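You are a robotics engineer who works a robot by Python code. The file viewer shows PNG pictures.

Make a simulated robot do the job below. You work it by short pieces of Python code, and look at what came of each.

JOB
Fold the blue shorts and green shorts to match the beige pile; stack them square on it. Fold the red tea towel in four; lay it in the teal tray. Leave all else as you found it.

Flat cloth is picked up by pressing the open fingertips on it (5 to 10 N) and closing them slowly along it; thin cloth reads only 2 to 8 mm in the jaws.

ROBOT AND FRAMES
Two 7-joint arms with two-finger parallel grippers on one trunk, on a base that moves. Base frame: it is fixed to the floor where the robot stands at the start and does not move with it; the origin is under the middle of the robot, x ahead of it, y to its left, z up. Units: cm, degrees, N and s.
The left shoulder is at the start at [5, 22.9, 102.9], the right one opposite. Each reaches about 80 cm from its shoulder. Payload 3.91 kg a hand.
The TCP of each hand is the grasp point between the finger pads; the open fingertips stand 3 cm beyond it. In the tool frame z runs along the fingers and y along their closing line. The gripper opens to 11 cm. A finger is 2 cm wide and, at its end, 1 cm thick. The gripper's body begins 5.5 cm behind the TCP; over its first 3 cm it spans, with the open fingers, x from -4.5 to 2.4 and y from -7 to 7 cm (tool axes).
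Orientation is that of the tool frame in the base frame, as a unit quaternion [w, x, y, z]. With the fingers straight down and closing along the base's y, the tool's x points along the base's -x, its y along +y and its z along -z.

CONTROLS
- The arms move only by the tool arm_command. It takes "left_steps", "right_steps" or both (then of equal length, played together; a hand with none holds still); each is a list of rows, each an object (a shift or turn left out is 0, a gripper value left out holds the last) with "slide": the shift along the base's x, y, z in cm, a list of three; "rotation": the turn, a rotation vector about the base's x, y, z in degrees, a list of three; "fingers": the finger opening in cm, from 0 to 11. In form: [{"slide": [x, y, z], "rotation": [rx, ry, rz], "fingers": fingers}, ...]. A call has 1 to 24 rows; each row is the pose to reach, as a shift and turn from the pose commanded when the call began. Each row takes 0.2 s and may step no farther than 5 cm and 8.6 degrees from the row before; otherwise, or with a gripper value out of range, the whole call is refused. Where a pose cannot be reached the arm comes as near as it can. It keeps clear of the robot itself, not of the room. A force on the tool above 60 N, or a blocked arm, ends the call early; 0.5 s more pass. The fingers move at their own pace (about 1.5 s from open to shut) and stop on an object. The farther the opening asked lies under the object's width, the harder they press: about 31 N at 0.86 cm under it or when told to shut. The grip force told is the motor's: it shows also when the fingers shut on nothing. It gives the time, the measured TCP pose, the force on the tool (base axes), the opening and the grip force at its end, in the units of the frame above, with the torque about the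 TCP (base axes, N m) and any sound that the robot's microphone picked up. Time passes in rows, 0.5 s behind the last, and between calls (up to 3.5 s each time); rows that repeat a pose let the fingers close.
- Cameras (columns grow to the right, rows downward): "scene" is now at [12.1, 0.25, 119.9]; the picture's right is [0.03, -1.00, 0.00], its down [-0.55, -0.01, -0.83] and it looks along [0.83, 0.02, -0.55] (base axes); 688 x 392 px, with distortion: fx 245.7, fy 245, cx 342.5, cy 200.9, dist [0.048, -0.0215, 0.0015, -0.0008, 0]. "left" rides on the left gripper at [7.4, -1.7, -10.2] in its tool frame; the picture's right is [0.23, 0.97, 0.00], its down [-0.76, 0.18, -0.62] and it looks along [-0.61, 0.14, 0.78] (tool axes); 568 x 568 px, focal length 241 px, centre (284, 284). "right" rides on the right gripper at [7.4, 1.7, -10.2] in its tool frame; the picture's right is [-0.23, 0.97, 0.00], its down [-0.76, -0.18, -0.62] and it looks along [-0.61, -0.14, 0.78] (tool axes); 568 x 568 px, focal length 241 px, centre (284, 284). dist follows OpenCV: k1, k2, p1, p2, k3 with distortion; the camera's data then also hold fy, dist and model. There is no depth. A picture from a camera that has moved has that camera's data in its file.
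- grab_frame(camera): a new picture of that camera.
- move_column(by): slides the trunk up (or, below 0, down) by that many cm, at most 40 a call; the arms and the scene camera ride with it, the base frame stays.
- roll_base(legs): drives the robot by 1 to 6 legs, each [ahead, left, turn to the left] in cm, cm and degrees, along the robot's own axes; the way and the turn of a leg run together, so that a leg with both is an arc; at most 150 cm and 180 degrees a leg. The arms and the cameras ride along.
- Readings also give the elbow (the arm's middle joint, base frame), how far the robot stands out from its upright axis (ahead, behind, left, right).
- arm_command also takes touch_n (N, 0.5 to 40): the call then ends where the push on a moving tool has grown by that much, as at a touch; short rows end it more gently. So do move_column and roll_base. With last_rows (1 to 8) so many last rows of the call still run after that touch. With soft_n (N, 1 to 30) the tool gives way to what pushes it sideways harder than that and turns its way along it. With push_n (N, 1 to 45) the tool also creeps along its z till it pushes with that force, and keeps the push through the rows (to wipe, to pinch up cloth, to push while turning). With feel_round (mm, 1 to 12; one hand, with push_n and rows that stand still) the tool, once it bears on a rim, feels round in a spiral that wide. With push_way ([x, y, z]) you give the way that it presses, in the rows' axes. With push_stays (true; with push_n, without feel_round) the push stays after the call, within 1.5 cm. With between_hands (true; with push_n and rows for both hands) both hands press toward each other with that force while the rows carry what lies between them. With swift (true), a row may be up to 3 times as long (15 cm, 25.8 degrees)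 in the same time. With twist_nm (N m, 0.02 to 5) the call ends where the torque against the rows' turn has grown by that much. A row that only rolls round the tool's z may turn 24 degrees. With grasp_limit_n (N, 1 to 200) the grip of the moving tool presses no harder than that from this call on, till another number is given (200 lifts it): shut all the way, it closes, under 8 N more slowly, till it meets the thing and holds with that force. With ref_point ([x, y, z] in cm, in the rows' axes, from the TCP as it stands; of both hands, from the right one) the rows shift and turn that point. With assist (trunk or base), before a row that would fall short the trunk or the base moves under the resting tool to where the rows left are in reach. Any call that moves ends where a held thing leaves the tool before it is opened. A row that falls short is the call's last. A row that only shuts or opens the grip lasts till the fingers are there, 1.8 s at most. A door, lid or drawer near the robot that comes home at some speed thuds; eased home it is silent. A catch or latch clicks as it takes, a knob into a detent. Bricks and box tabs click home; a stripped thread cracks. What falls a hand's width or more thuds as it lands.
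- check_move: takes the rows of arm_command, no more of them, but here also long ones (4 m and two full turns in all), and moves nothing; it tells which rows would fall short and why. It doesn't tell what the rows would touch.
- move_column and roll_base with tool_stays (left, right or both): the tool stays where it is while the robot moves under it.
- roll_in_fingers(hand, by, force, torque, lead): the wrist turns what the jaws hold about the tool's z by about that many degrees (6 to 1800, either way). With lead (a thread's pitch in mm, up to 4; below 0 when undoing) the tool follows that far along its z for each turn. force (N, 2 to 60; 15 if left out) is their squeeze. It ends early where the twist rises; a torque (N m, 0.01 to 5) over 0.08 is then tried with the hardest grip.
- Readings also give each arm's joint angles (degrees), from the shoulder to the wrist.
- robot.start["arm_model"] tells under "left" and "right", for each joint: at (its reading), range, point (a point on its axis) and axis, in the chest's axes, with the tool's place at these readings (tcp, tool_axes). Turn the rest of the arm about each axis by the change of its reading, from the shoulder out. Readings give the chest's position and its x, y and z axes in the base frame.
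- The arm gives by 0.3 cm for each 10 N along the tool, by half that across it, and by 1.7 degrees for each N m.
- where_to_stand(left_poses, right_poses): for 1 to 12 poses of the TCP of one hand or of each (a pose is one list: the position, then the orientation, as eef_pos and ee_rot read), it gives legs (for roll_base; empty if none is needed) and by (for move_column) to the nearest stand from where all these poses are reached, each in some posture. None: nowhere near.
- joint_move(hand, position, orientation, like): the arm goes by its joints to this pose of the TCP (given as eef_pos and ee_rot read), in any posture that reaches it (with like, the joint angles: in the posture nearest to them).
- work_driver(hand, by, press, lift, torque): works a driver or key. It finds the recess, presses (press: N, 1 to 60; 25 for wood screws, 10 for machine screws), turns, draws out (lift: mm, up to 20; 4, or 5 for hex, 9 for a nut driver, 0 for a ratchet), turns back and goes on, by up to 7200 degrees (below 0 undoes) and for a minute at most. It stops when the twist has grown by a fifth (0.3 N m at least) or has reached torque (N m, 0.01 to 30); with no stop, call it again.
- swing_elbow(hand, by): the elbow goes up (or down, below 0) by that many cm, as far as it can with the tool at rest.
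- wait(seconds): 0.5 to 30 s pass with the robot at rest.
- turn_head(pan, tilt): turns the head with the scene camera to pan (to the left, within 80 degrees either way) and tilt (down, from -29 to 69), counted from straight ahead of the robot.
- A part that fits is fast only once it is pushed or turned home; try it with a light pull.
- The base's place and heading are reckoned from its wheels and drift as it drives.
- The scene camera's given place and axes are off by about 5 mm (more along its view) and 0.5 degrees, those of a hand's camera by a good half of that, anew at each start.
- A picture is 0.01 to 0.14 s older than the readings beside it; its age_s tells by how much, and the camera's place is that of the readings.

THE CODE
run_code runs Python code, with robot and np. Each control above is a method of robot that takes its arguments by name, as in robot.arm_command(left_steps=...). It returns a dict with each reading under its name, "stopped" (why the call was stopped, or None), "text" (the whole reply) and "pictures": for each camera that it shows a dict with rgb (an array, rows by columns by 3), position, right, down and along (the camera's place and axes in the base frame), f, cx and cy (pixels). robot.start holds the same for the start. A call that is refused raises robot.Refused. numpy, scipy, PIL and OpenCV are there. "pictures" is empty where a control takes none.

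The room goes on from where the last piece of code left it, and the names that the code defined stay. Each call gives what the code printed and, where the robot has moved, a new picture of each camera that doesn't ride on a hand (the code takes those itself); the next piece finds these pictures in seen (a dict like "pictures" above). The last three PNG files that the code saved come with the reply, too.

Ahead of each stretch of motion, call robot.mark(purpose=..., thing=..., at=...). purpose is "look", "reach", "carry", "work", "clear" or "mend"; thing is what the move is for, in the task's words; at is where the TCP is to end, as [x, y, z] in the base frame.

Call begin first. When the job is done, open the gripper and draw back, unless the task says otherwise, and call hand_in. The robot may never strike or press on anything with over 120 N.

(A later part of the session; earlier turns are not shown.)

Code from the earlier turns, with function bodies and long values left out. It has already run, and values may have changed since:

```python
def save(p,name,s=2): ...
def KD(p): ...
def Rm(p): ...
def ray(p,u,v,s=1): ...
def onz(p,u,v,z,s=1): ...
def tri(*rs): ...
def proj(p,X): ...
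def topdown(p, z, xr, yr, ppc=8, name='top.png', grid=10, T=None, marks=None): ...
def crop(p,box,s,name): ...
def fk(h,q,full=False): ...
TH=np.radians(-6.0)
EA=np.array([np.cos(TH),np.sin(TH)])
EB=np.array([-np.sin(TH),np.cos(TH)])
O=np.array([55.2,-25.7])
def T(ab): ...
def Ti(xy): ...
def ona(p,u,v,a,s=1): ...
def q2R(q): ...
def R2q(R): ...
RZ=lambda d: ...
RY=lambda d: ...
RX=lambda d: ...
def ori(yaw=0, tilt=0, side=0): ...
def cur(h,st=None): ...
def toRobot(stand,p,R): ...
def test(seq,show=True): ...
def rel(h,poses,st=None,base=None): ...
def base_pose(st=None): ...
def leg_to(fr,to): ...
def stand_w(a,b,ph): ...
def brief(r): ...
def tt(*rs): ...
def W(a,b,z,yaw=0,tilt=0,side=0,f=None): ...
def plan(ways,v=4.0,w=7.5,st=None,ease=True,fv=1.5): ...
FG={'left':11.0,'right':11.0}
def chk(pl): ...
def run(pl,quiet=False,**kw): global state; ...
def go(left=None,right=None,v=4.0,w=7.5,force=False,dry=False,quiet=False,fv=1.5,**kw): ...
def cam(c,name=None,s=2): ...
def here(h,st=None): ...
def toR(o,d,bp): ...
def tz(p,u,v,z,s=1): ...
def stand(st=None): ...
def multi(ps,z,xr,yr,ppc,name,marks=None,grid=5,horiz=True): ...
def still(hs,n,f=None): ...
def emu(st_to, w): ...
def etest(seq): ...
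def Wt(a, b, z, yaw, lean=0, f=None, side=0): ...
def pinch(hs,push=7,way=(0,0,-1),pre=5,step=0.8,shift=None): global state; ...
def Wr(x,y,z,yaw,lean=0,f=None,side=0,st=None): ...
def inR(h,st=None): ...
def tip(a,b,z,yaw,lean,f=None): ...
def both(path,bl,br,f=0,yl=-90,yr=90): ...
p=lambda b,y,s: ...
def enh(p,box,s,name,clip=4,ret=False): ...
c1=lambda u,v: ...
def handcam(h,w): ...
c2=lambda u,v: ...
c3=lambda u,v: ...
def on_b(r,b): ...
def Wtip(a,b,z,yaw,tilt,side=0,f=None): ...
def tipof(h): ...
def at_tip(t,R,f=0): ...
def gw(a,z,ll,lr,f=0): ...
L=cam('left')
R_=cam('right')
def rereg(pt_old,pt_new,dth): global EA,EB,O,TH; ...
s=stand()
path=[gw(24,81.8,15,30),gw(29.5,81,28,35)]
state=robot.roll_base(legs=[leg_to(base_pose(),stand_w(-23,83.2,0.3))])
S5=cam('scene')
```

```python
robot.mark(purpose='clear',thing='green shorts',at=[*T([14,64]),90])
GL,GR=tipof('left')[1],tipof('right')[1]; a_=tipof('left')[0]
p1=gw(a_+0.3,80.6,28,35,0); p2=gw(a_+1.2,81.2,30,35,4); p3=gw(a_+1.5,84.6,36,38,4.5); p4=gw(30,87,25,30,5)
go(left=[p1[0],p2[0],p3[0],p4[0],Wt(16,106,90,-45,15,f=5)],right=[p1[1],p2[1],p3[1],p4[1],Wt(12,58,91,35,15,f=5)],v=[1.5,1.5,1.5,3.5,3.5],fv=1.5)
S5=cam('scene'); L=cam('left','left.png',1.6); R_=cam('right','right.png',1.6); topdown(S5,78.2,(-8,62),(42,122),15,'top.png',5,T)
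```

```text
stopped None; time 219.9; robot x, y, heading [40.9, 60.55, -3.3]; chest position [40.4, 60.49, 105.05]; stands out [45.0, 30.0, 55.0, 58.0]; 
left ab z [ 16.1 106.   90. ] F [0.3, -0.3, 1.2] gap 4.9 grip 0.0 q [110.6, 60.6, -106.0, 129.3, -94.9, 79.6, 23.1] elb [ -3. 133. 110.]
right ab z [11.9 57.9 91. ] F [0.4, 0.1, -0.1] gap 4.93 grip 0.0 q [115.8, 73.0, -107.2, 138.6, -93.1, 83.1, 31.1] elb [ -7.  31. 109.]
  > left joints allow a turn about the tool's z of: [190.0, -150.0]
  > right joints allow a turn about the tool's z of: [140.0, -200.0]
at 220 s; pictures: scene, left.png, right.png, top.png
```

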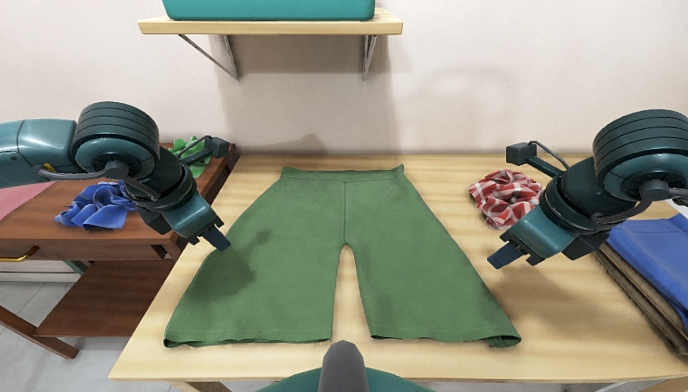

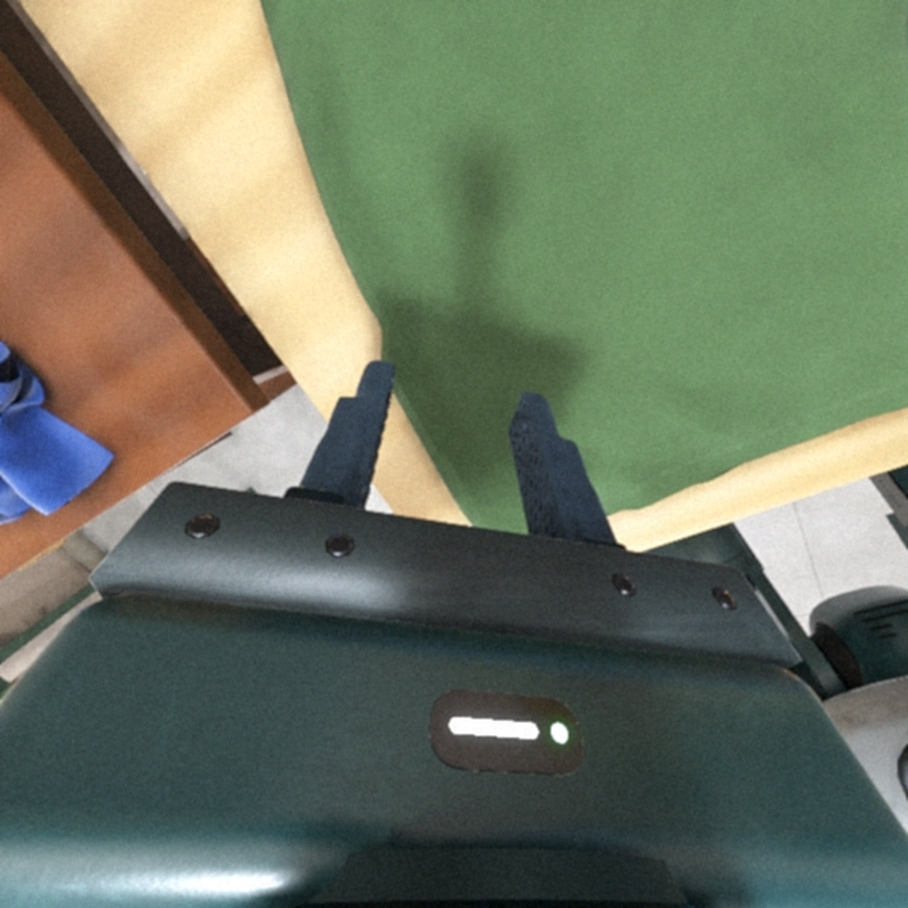

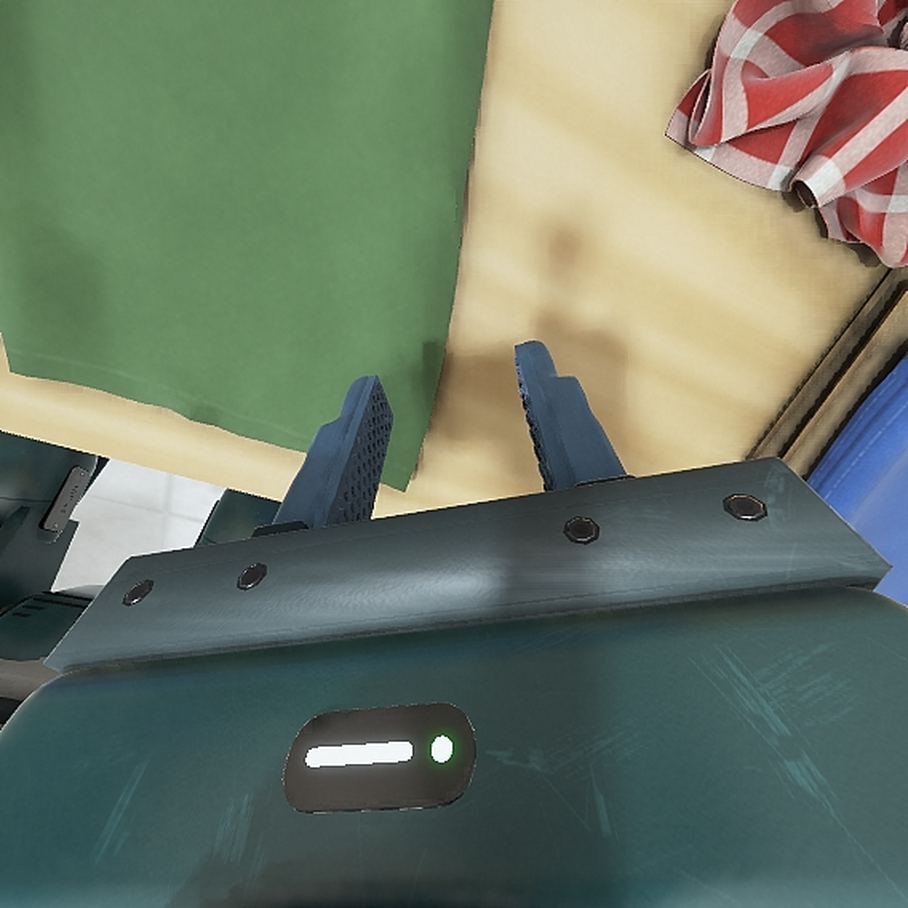

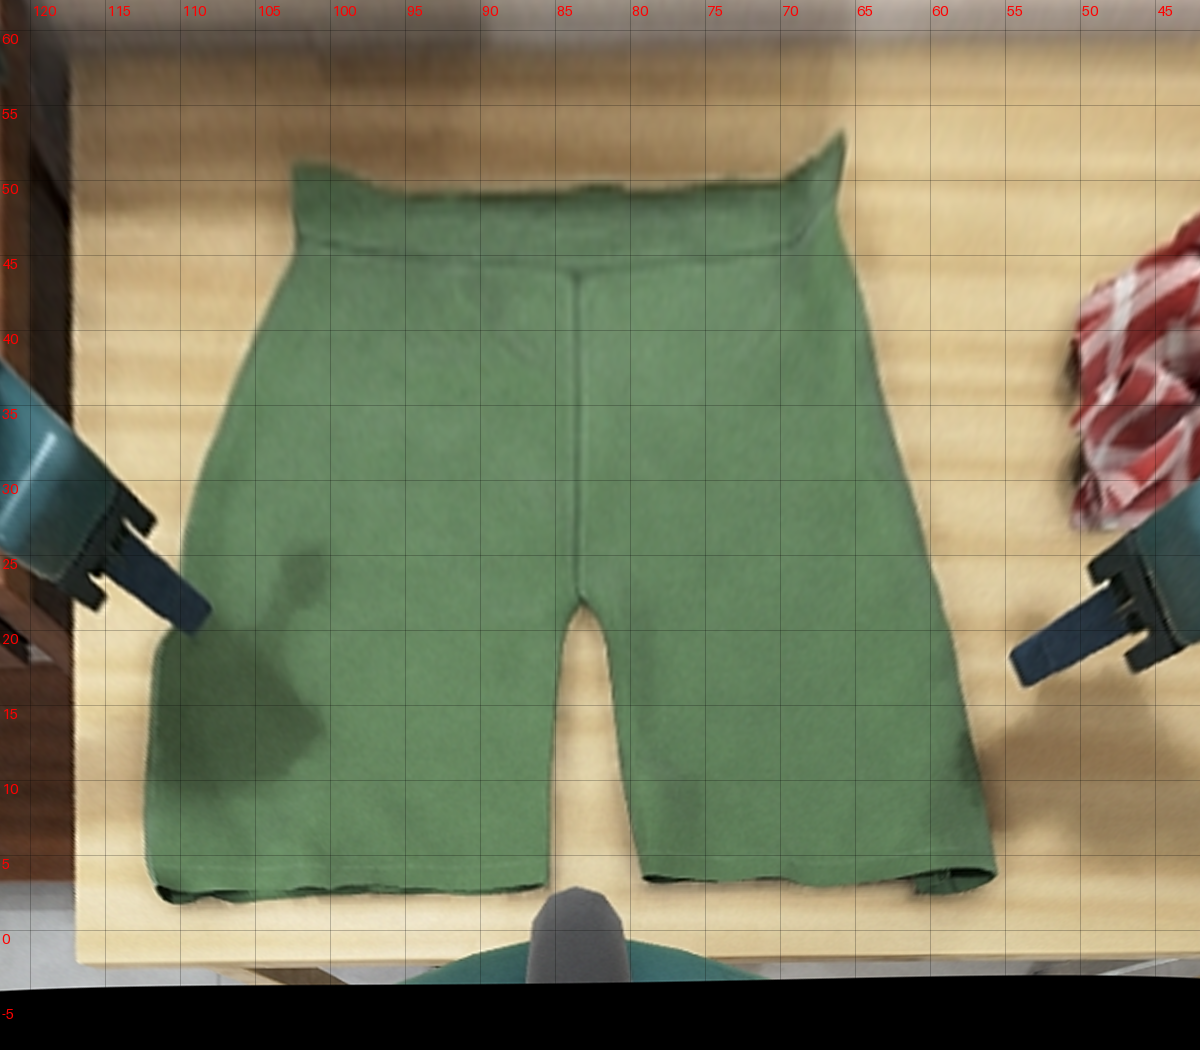

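```python
enh(S5,(465,315,535,360),16,'c1.png',2); enh(S5,(155,315,225,360),16,'c2.png',2); enh(R_,(170,0,330,330),4,'c3.png',3)
```

```text
at 220 s; pictures: c1.png, c2.png, c3.png
```

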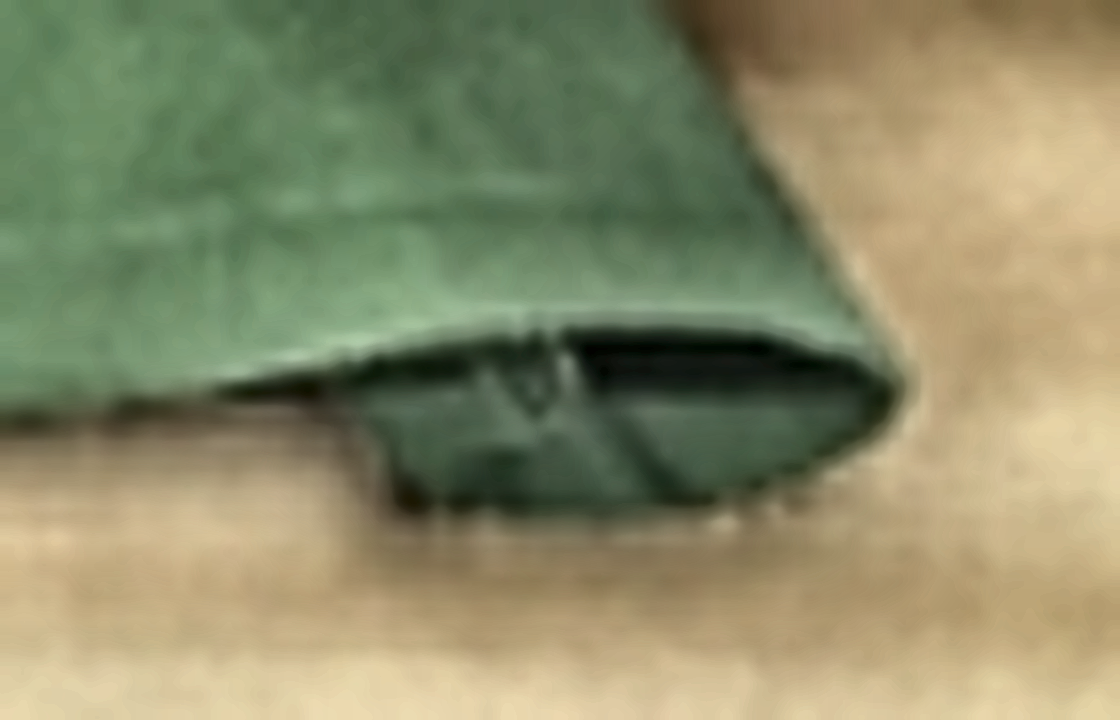

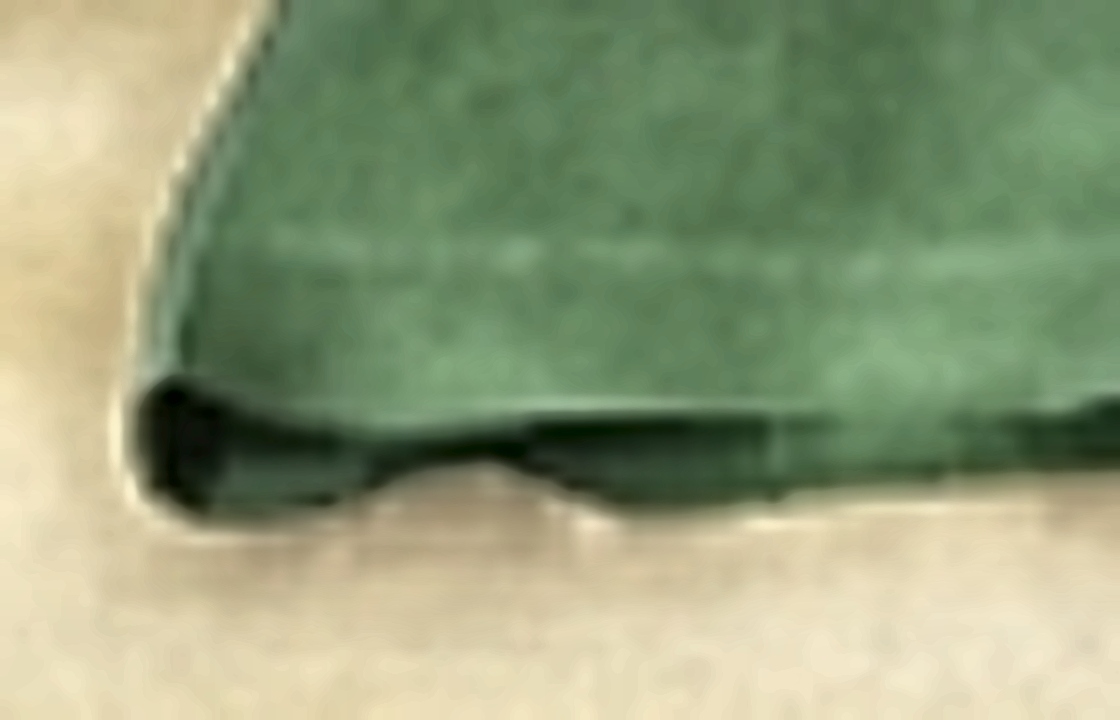

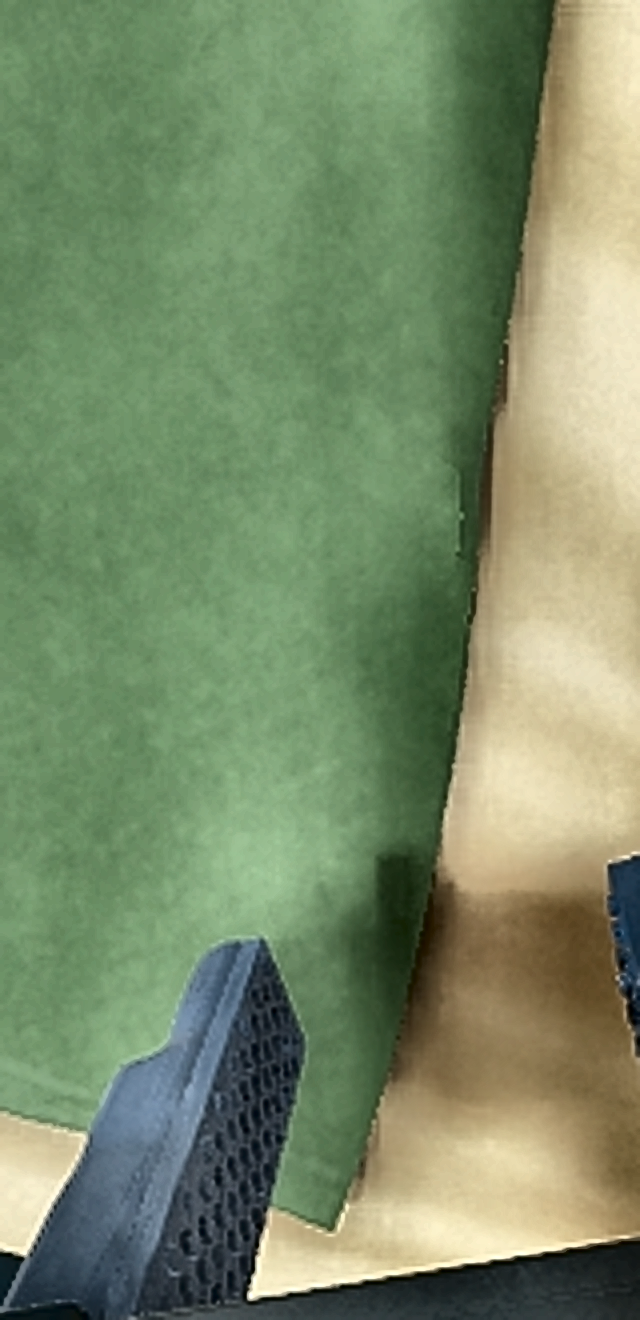

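```python
robot.mark(purpose='mend',thing='green shorts',at=[*T([18,67.5]),81])
go(right=[Wt(17,66,86,75,4,f=4.5),Wt(18,67.5,81.7,90,0,f=4.5)],v=3,quiet=True)
state=robot.arm_command(**still(['right'],6),push_n=7,push_way=[0,0,-1]); brief(state)
pinch(['right'],push=7,pre=0,step=1.0)
go(right=[W(18,68.5,85,90,-10,f=0),W(18,70.5,90,90,-28,f=0)],v=2)
S5=cam('scene'); enh(S5,(330,130,560,370),5,'c1.png',2); R_=cam('right','right.png',1.6)
```

```text
stopped None; time 223.5; robot x, y, heading [40.9, 60.55, -3.3]; chest position [40.4, 60.48, 105.05]; stands out [47.0, 30.0, 55.0, 49.0]; 
left ab z [ 16. 106.  90.] F [0.1, 0.0, 0.5] gap 4.9 grip 0.0 q [110.6, 60.5, -106.1, 129.3, -94.9, 79.6, 23.2] elb [ -3. 132. 110.]
right ab z [18.1 67.6 81. ] F [-0.5, -1.7, 7.8] gap 4.5 grip 0.0 q [100.2, 42.3, -111.8, 113.1, -89.0, 73.4, -20.1] elb [  6.  41. 109.]
  > right joints allow a turn about the tool's z of: [190.0, -150.0]
stopped None; time 226.1; robot x, y, heading [40.9, 60.55, -3.3]; chest position [40.4, 60.49, 105.05]; stands out [47.0, 30.0, 55.0, 49.0]; 
left ab z [ 16. 106.  90.] F [0.1, 0.0, 0.6] gap 4.9 grip 0.1 q [110.6, 60.5, -106.1, 129.3, -94.9, 79.6, 23.2] elb [ -3. 132. 110.]
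right ab z [18.2 67.6 81.1] F [0.4, 0.3, 6.6] gap 0.99 grip 21.7 q [100.2, 42.2, -111.8, 113.2, -89.3, 73.4, -20.1] elb [  6.  41. 109.]
  > right joints allow a turn about the tool's z of: [190.0, -150.0]
stopped None; time 227.9; robot x, y, heading [40.9, 60.55, -3.3]; chest position [40.44, 60.47, 105.05]; stands out [47.0, 30.0, 55.0, 38.0]; 
left ab z [ 16. 106.  90.] F [0.0, 0.2, 0.6] gap 4.9 grip 0.1 q [110.6, 60.5, -106.0, 129.3, -94.9, 79.7, 23.2] elb [ -3. 132. 110.]
right ab z [17.9 70.5 89.7] F [0.4, -0.1, -0.4] gap 0.96 grip 21.6 q [110.6, 20.8, -111.1, 104.7, -79.5, 100.3, -11.0] elb [ 10.  52. 115.]
  > right joints allow a turn about the tool's z of: [200.0, -160.0]
at 228 s; pictures: scene, c1.png, right.png
```

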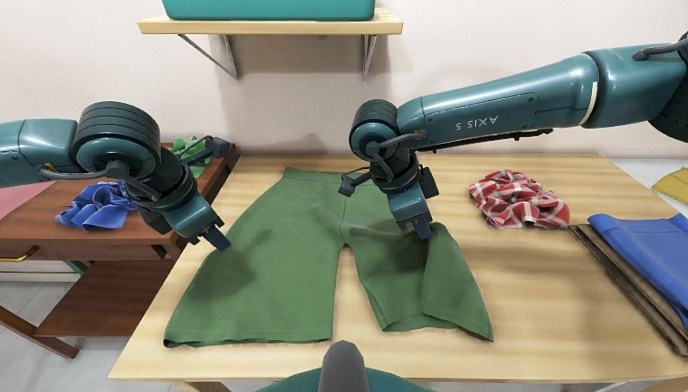

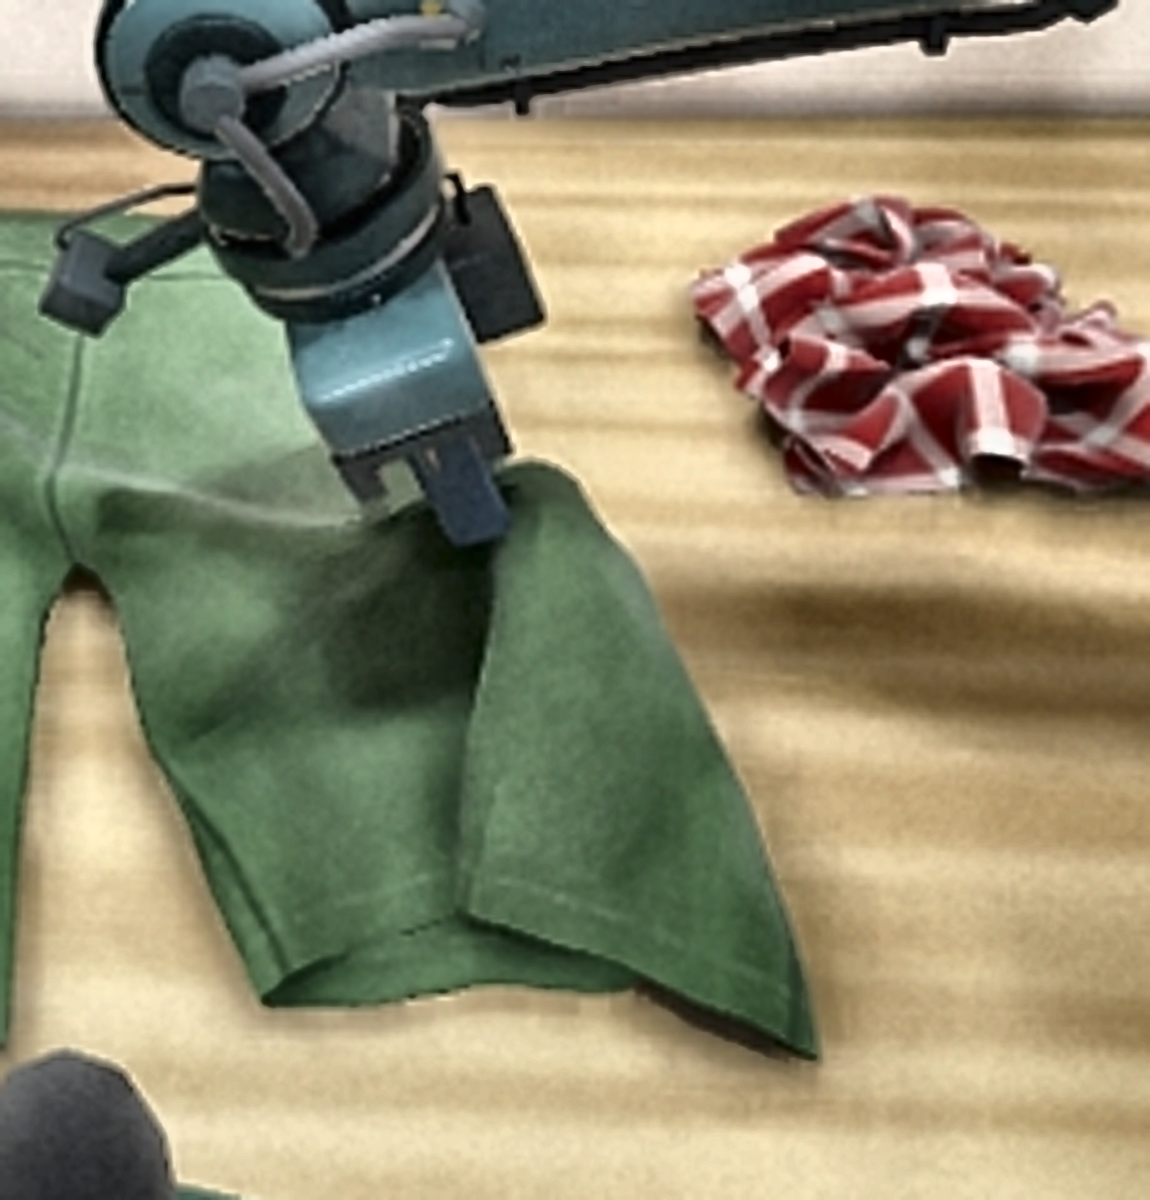

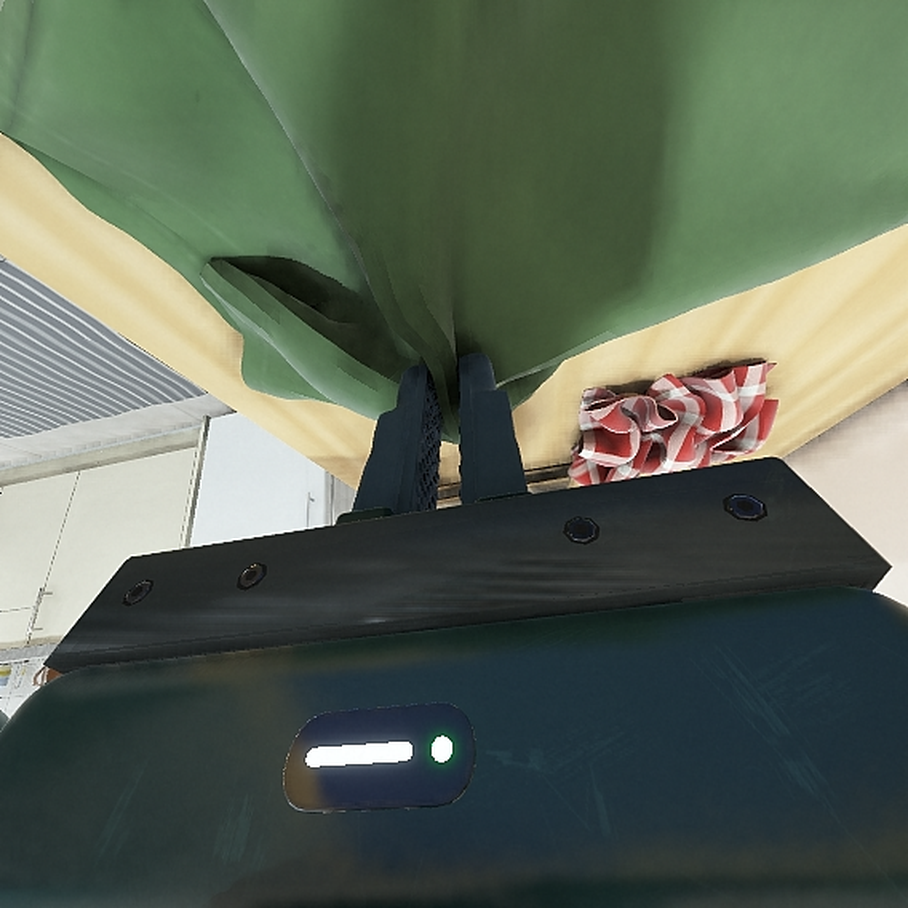

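```python
def unpinch(hs,to=5,push=4,n=4,shift=None):
    global state
    kw={}
    for h in hs:
        s=(shift or {}).get(h,(0,0)); s=np.r_[s[0]*EA+s[1]*EB,0]
        kw[h+'_steps']=[dict(slide=(s*f/to).round(3).tolist(),fingers=round(float(f),2)) for f in np.linspace(1.6,to,n)]; FG[h]=float(to)
    state=robot.arm_command(**kw,push_n=push,push_way=[0,0,-1]); brief(state)
go(right=[W(18,68,88.5,90,-22,f=0),W(18,67,84,90,-6,f=0),W(18,67,81.2,90,0,f=0)],v=2,quiet=True)
unpinch(['right'],to=5.5,push=4)
S5=cam('scene'); enh(S5,(330,130,560,370),5,'c1.png',2); R_=cam('right','right.png',1.6)
```

```text
stopped None; time 231.4; robot x, y, heading [40.9, 60.55, -3.3]; chest position [40.42, 60.48, 105.02]; stands out [47.0, 30.0, 55.0, 50.0]; 
left ab z [ 16. 106.  90.] F [0.0, 0.2, 0.7] gap 4.9 grip 0.0 q [110.6, 60.5, -106.0, 129.3, -94.8, 79.7, 23.1] elb [ -3. 132. 110.]
right ab z [18.  67.  81.1] F [1.7, -0.5, 4.6] gap 5.46 grip 0.1 q [99.6, 43.9, -111.0, 113.7, -89.2, 73.9, -20.7] elb [  6.  41. 108.]
  > right joints allow a turn about the tool's z of: [190.0, -150.0]
at 231 s; pictures: scene, c1.png, right.png
```

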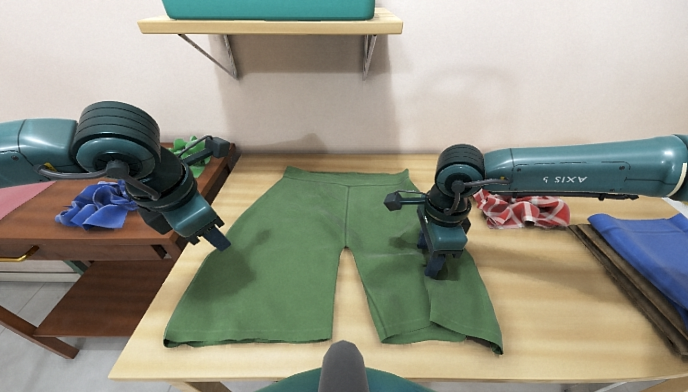

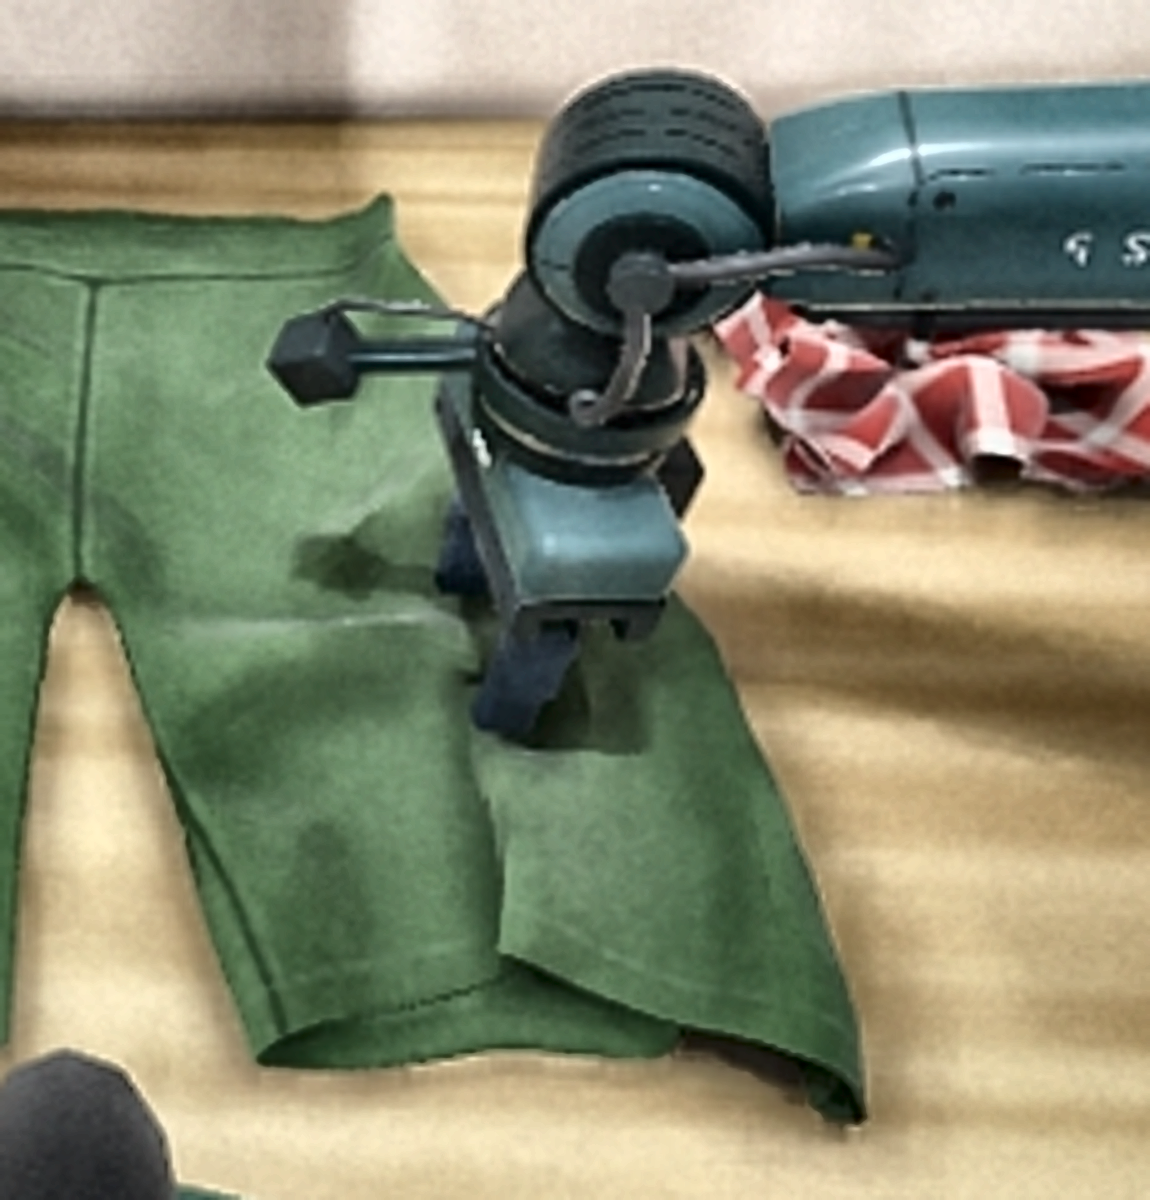

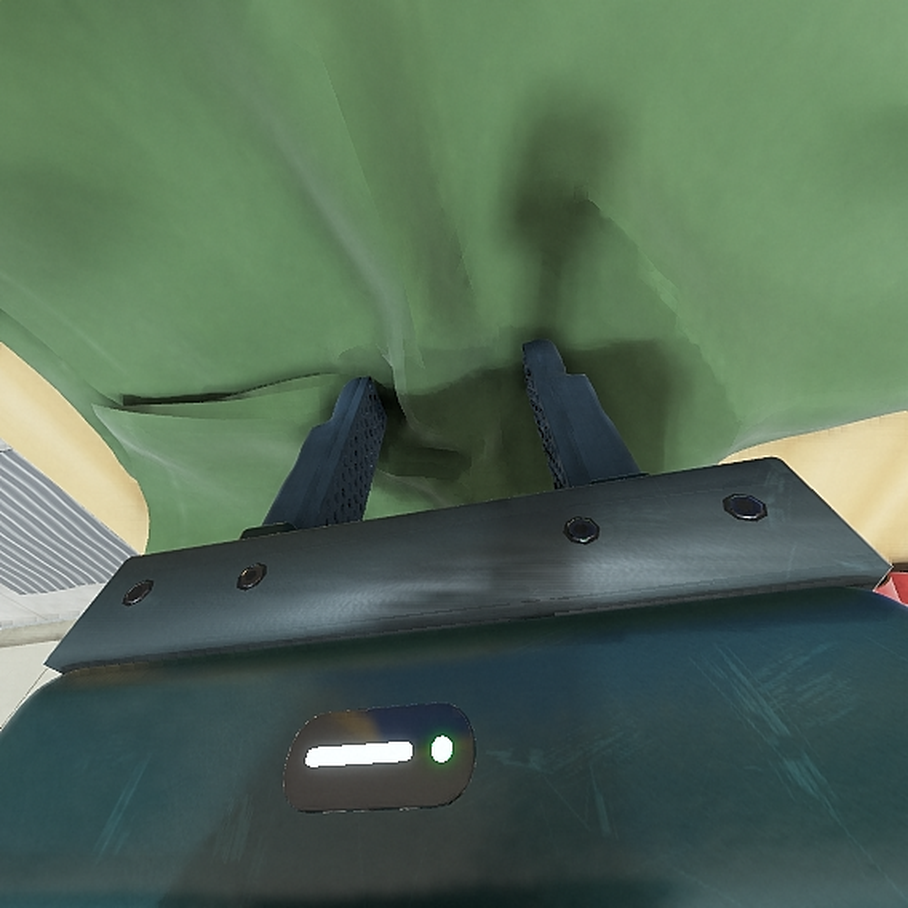

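```python
go(right=[W(17,66.5,86,80,0,f=5.5),Wt(8,61,89,35,-8,f=5.5),Wt(5,60,88,0,-14,f=5.5)],v=3)
S5=cam('scene'); R_=cam('right','right.png',1.6); multi([S5,R_],78.4,(-5,55),(45,90),16,'top.png',[here('right')])
```

```text
stopped None; time 234.7; robot x, y, heading [40.9, 60.55, -3.3]; chest position [40.44, 60.49, 104.93]; stands out [45.0, 30.0, 55.0, 57.0]; 
left ab z [ 16. 106.  90.] F [0.0, 0.2, 0.7] gap 4.9 grip 0.1 q [110.7, 60.5, -106.0, 129.3, -94.7, 79.8, 23.1] elb [ -3. 132. 110.]
right ab z [ 5.  60.  87.8] F [0.3, -0.5, -0.1] gap 5.49 grip 0.0 q [113.8, 65.1, -113.4, 134.0, -70.9, 87.6, 65.9] elb [ -4.  33. 110.]
  > right joints allow a turn about the tool's z of: [110.0, -240.0]
at 235 s; pictures: scene, right.png, top.png
```

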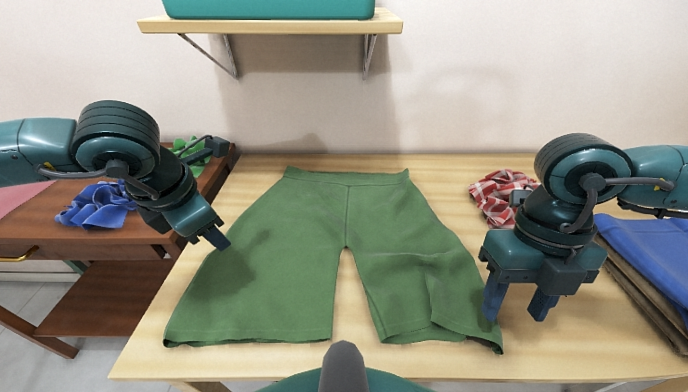

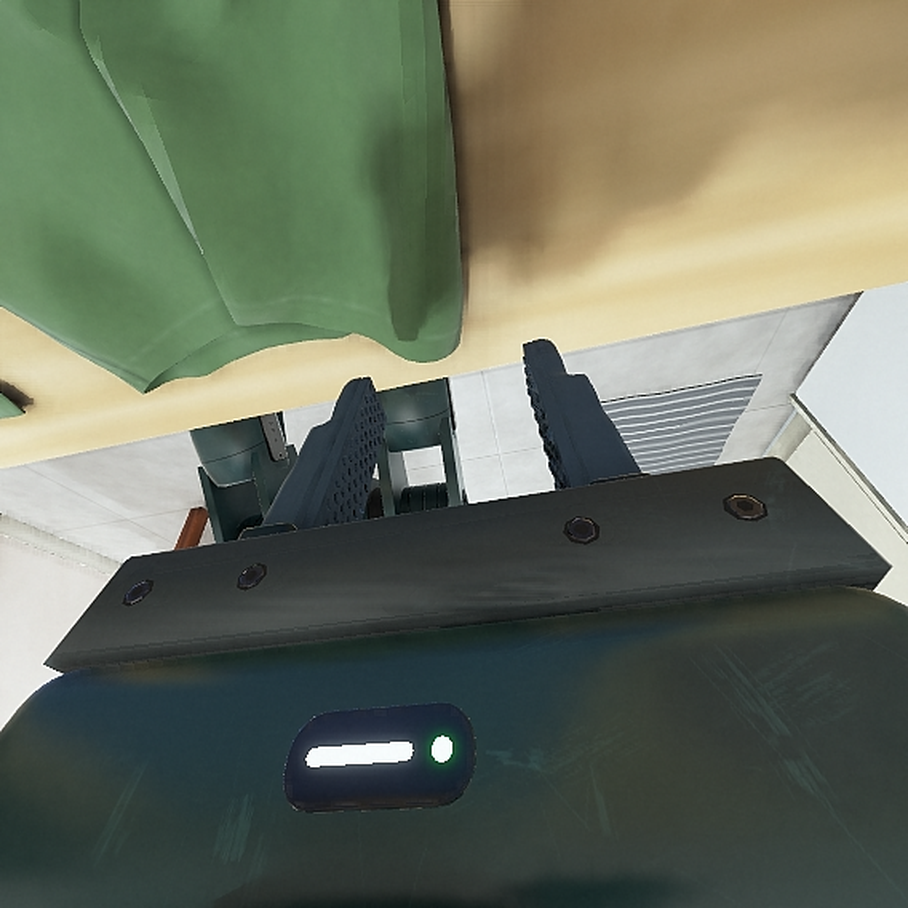

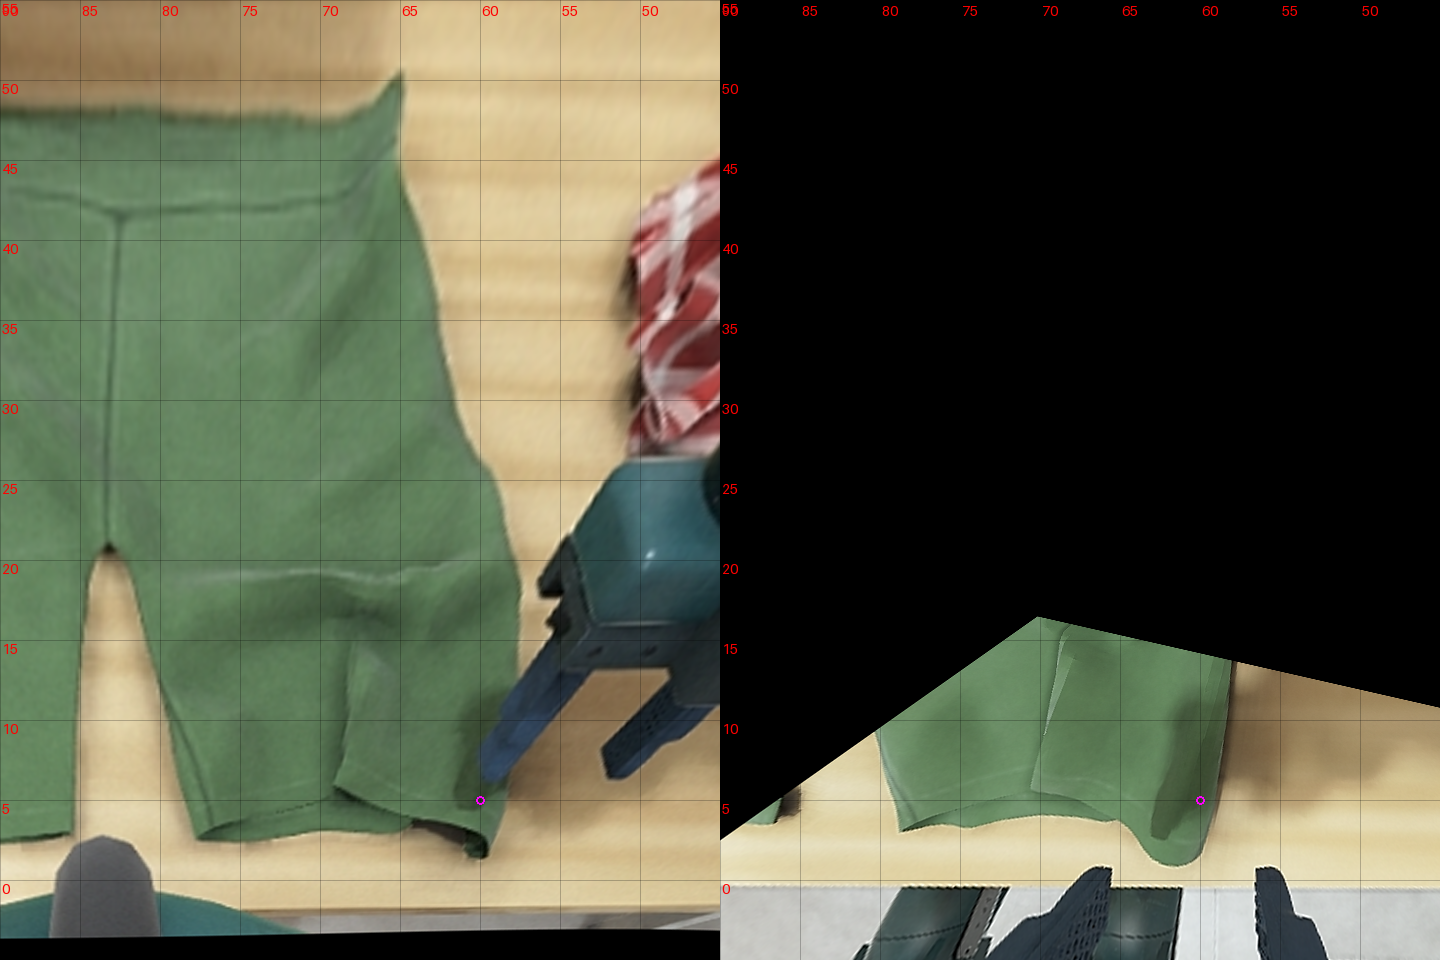

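```python
go(right=[Wt(18,63,87,55,-4,f=4),Wt(24,65.5,85,90,0,f=4),Wt(24,65.5,81.7,90,0,f=4)],v=3,quiet=True)
state=robot.arm_command(**still(['right'],6),push_n=7,push_way=[0,0,-1]); brief(state)
pinch(['right'],push=7,pre=0,step=1.0)
go(right=[W(23.5,66.5,86,90,-12,f=0),W(23,69,93,90,-32,f=0)],v=2)
S5=cam('scene'); enh(S5,(330,130,560,370),5,'c1.png',2); R_=cam('right','right.png',1.6)
```

```text
stopped None; time 239.6; robot x, y, heading [40.9, 60.55, -3.3]; chest position [40.37, 60.47, 105.02]; stands out [53.0, 30.0, 55.0, 49.0]; 
left ab z [ 16. 106.  90.] F [0.2, 0.1, 0.7] gap 4.9 grip 0.1 q [110.6, 60.5, -106.1, 129.3, -94.9, 79.7, 23.2] elb [ -3. 132. 110.]
right ab z [24.  65.5 81.1] F [-0.5, -1.1, 7.6] gap 3.97 grip 0.1 q [97.4, 41.0, -108.8, 99.8, -87.1, 75.3, -31.5] elb [  7.  42. 108.]
  > right joints allow a turn about the tool's z of: [200.0, -140.0]
stopped None; time 242.0; robot x, y, heading [40.9, 60.55, -3.3]; chest position [40.37, 60.48, 105.01]; stands out [53.0, 30.0, 55.0, 49.0]; 
left ab z [ 16. 106.  90.] F [0.3, 0.2, 0.7] gap 4.9 grip 0.1 q [110.6, 60.5, -106.0, 129.3, -94.8, 79.7, 23.1] elb [ -3. 132. 110.]
right ab z [24.  65.5 81.1] F [-1.3, 0.9, 7.5] gap 0.25 grip 30.8 q [97.2, 41.0, -108.7, 99.6, -86.8, 75.3, -32.0] elb [  7.  42. 108.]
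  > right joints allow a turn about the tool's z of: [200.0, -140.0]
stopped None; time 244.2; robot x, y, heading [40.9, 60.55, -3.3]; chest position [40.43, 60.45, 105.01]; stands out [52.0, 30.0, 55.0, 37.0]; 
left ab z [ 16. 106.  90.] F [0.0, 0.3, 0.8] gap 4.9 grip 0.1 q [110.6, 60.5, -106.0, 129.3, -94.8, 79.7, 23.1] elb [ -3. 132. 110.]
right ab z [23.  68.9 92.7] F [0.6, 0.5, -0.5] gap 0.22 grip 30.8 q [114.1, 18.0, -114.6, 92.6, -78.9, 103.2, -22.8] elb [ 10.  53. 116.]
  > right joints allow a turn about the tool's z of: [200.0, -150.0]
at 244 s; pictures: scene, c1.png, right.png
```

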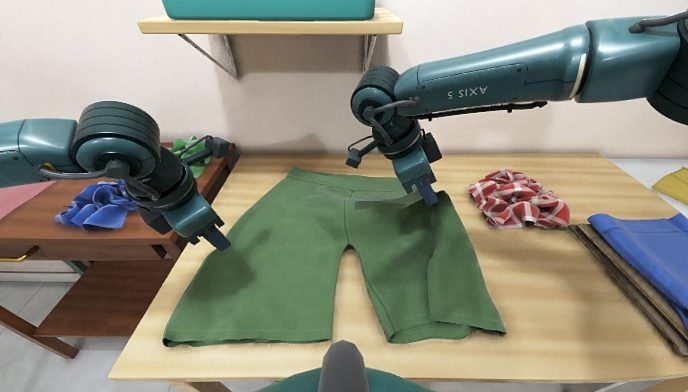

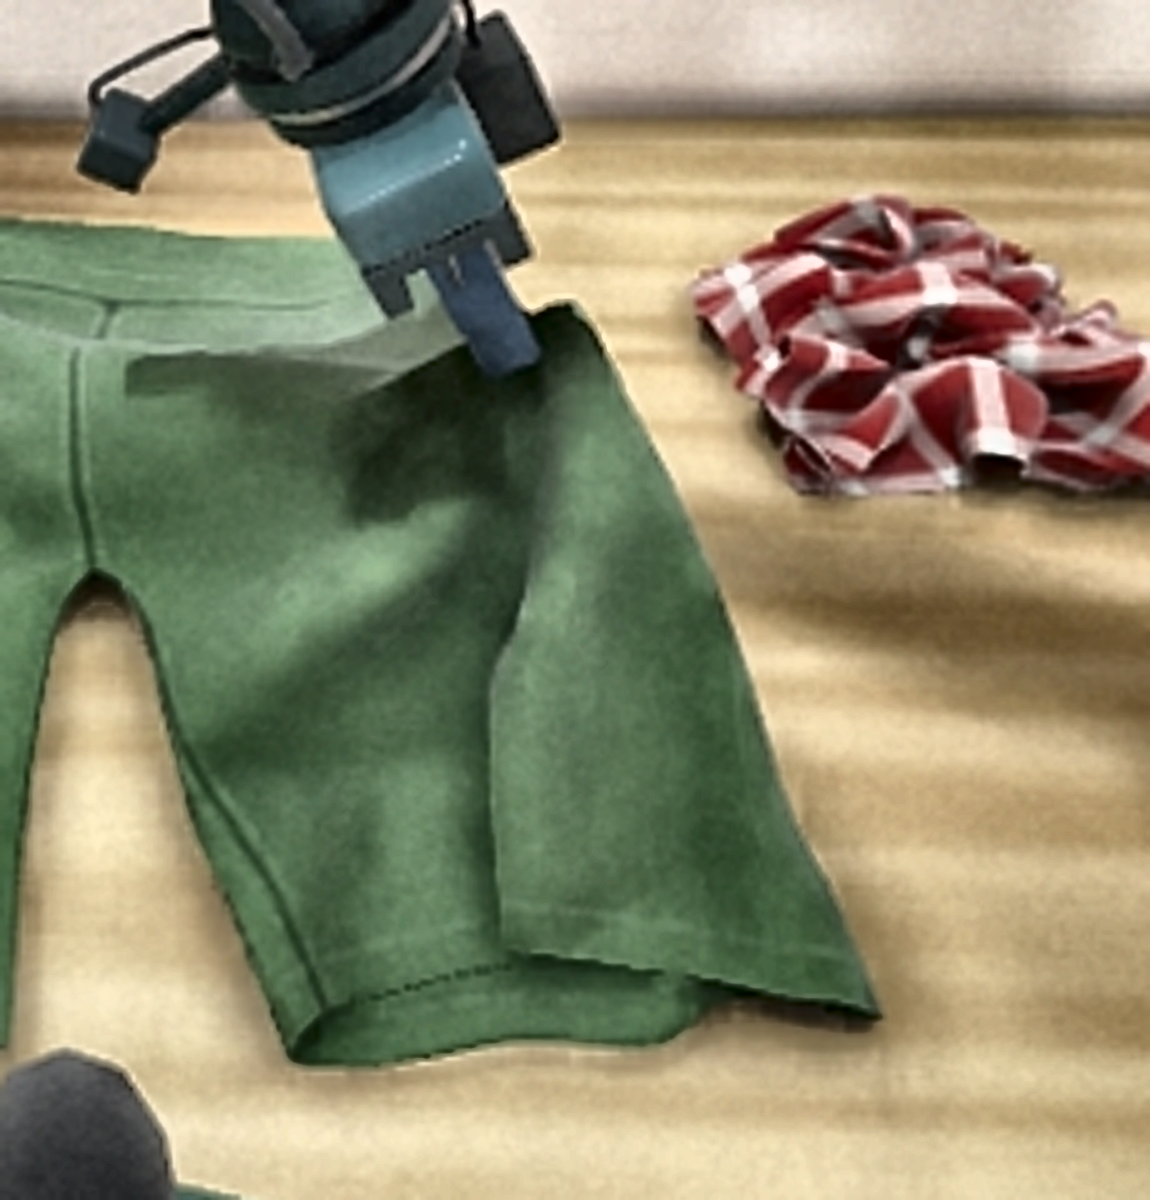

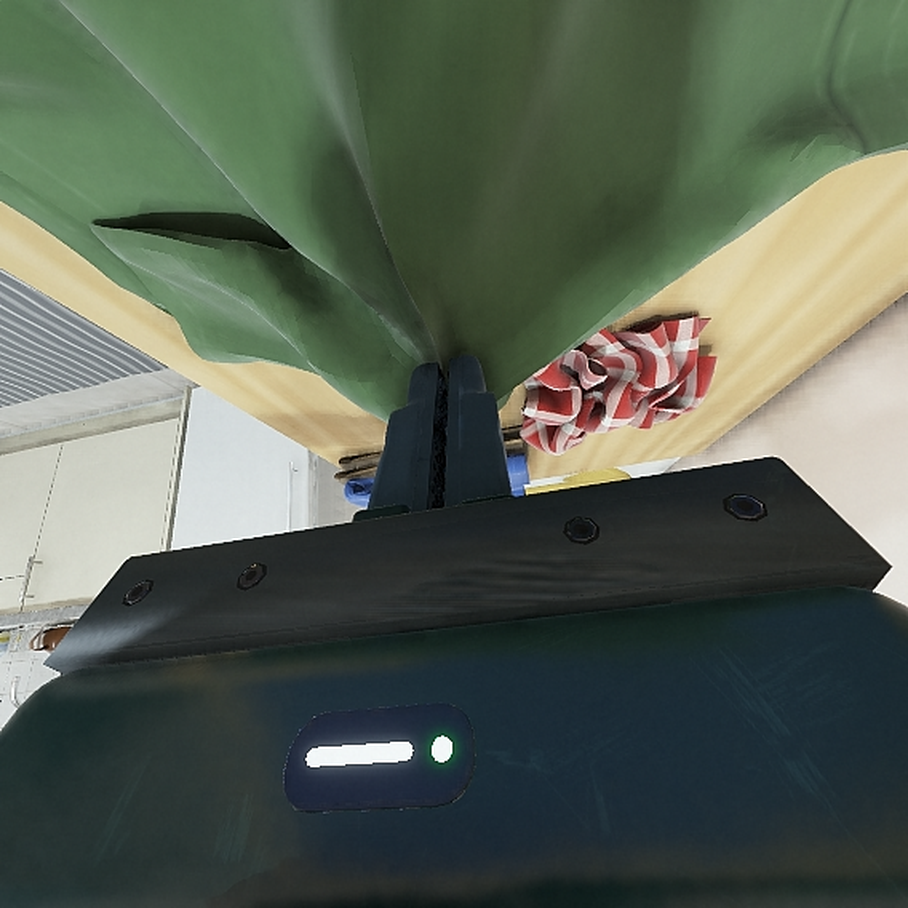

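```python
go(right=[W(23.5,69.5,87,90,-20,f=0),W(24.5,69,81.3,90,0,f=0)],v=2,quiet=True)
unpinch(['right'],to=5,push=4)
robot.mark(purpose='mend',thing='green shorts',at=[*T([8,58]),81])
go(right=[W(24,68,86,90,0,f=5),Wt(14,52,90,90,-5,f=7)],v=3,quiet=True)
S5=cam('scene'); R_=cam('right','right.png',1.6); topdown(S5,78.2,(-8,62),(42,122),15,'top.png',5,T)
```

```text
stopped None; time 248.7; robot x, y, heading [40.9, 60.55, -3.3]; chest position [40.41, 60.46, 105.01]; stands out [53.0, 30.0, 55.0, 46.0]; 
left ab z [ 16. 106.  90.] F [0.1, 0.3, 0.5] gap 4.9 grip 0.2 q [110.6, 60.5, -106.0, 129.3, -94.8, 79.7, 23.1] elb [ -3. 132. 110.]
right ab z [24.5 69.  81.1] F [1.7, -0.4, 4.2] gap 4.93 grip 0.1 q [98.5, 34.7, -110.2, 97.1, -84.9, 74.0, -28.5] elb [  9.  45. 108.]
  > right joints allow a turn about the tool's z of: [200.0, -140.0]
at 251 s; pictures: scene, right.png, top.png
```

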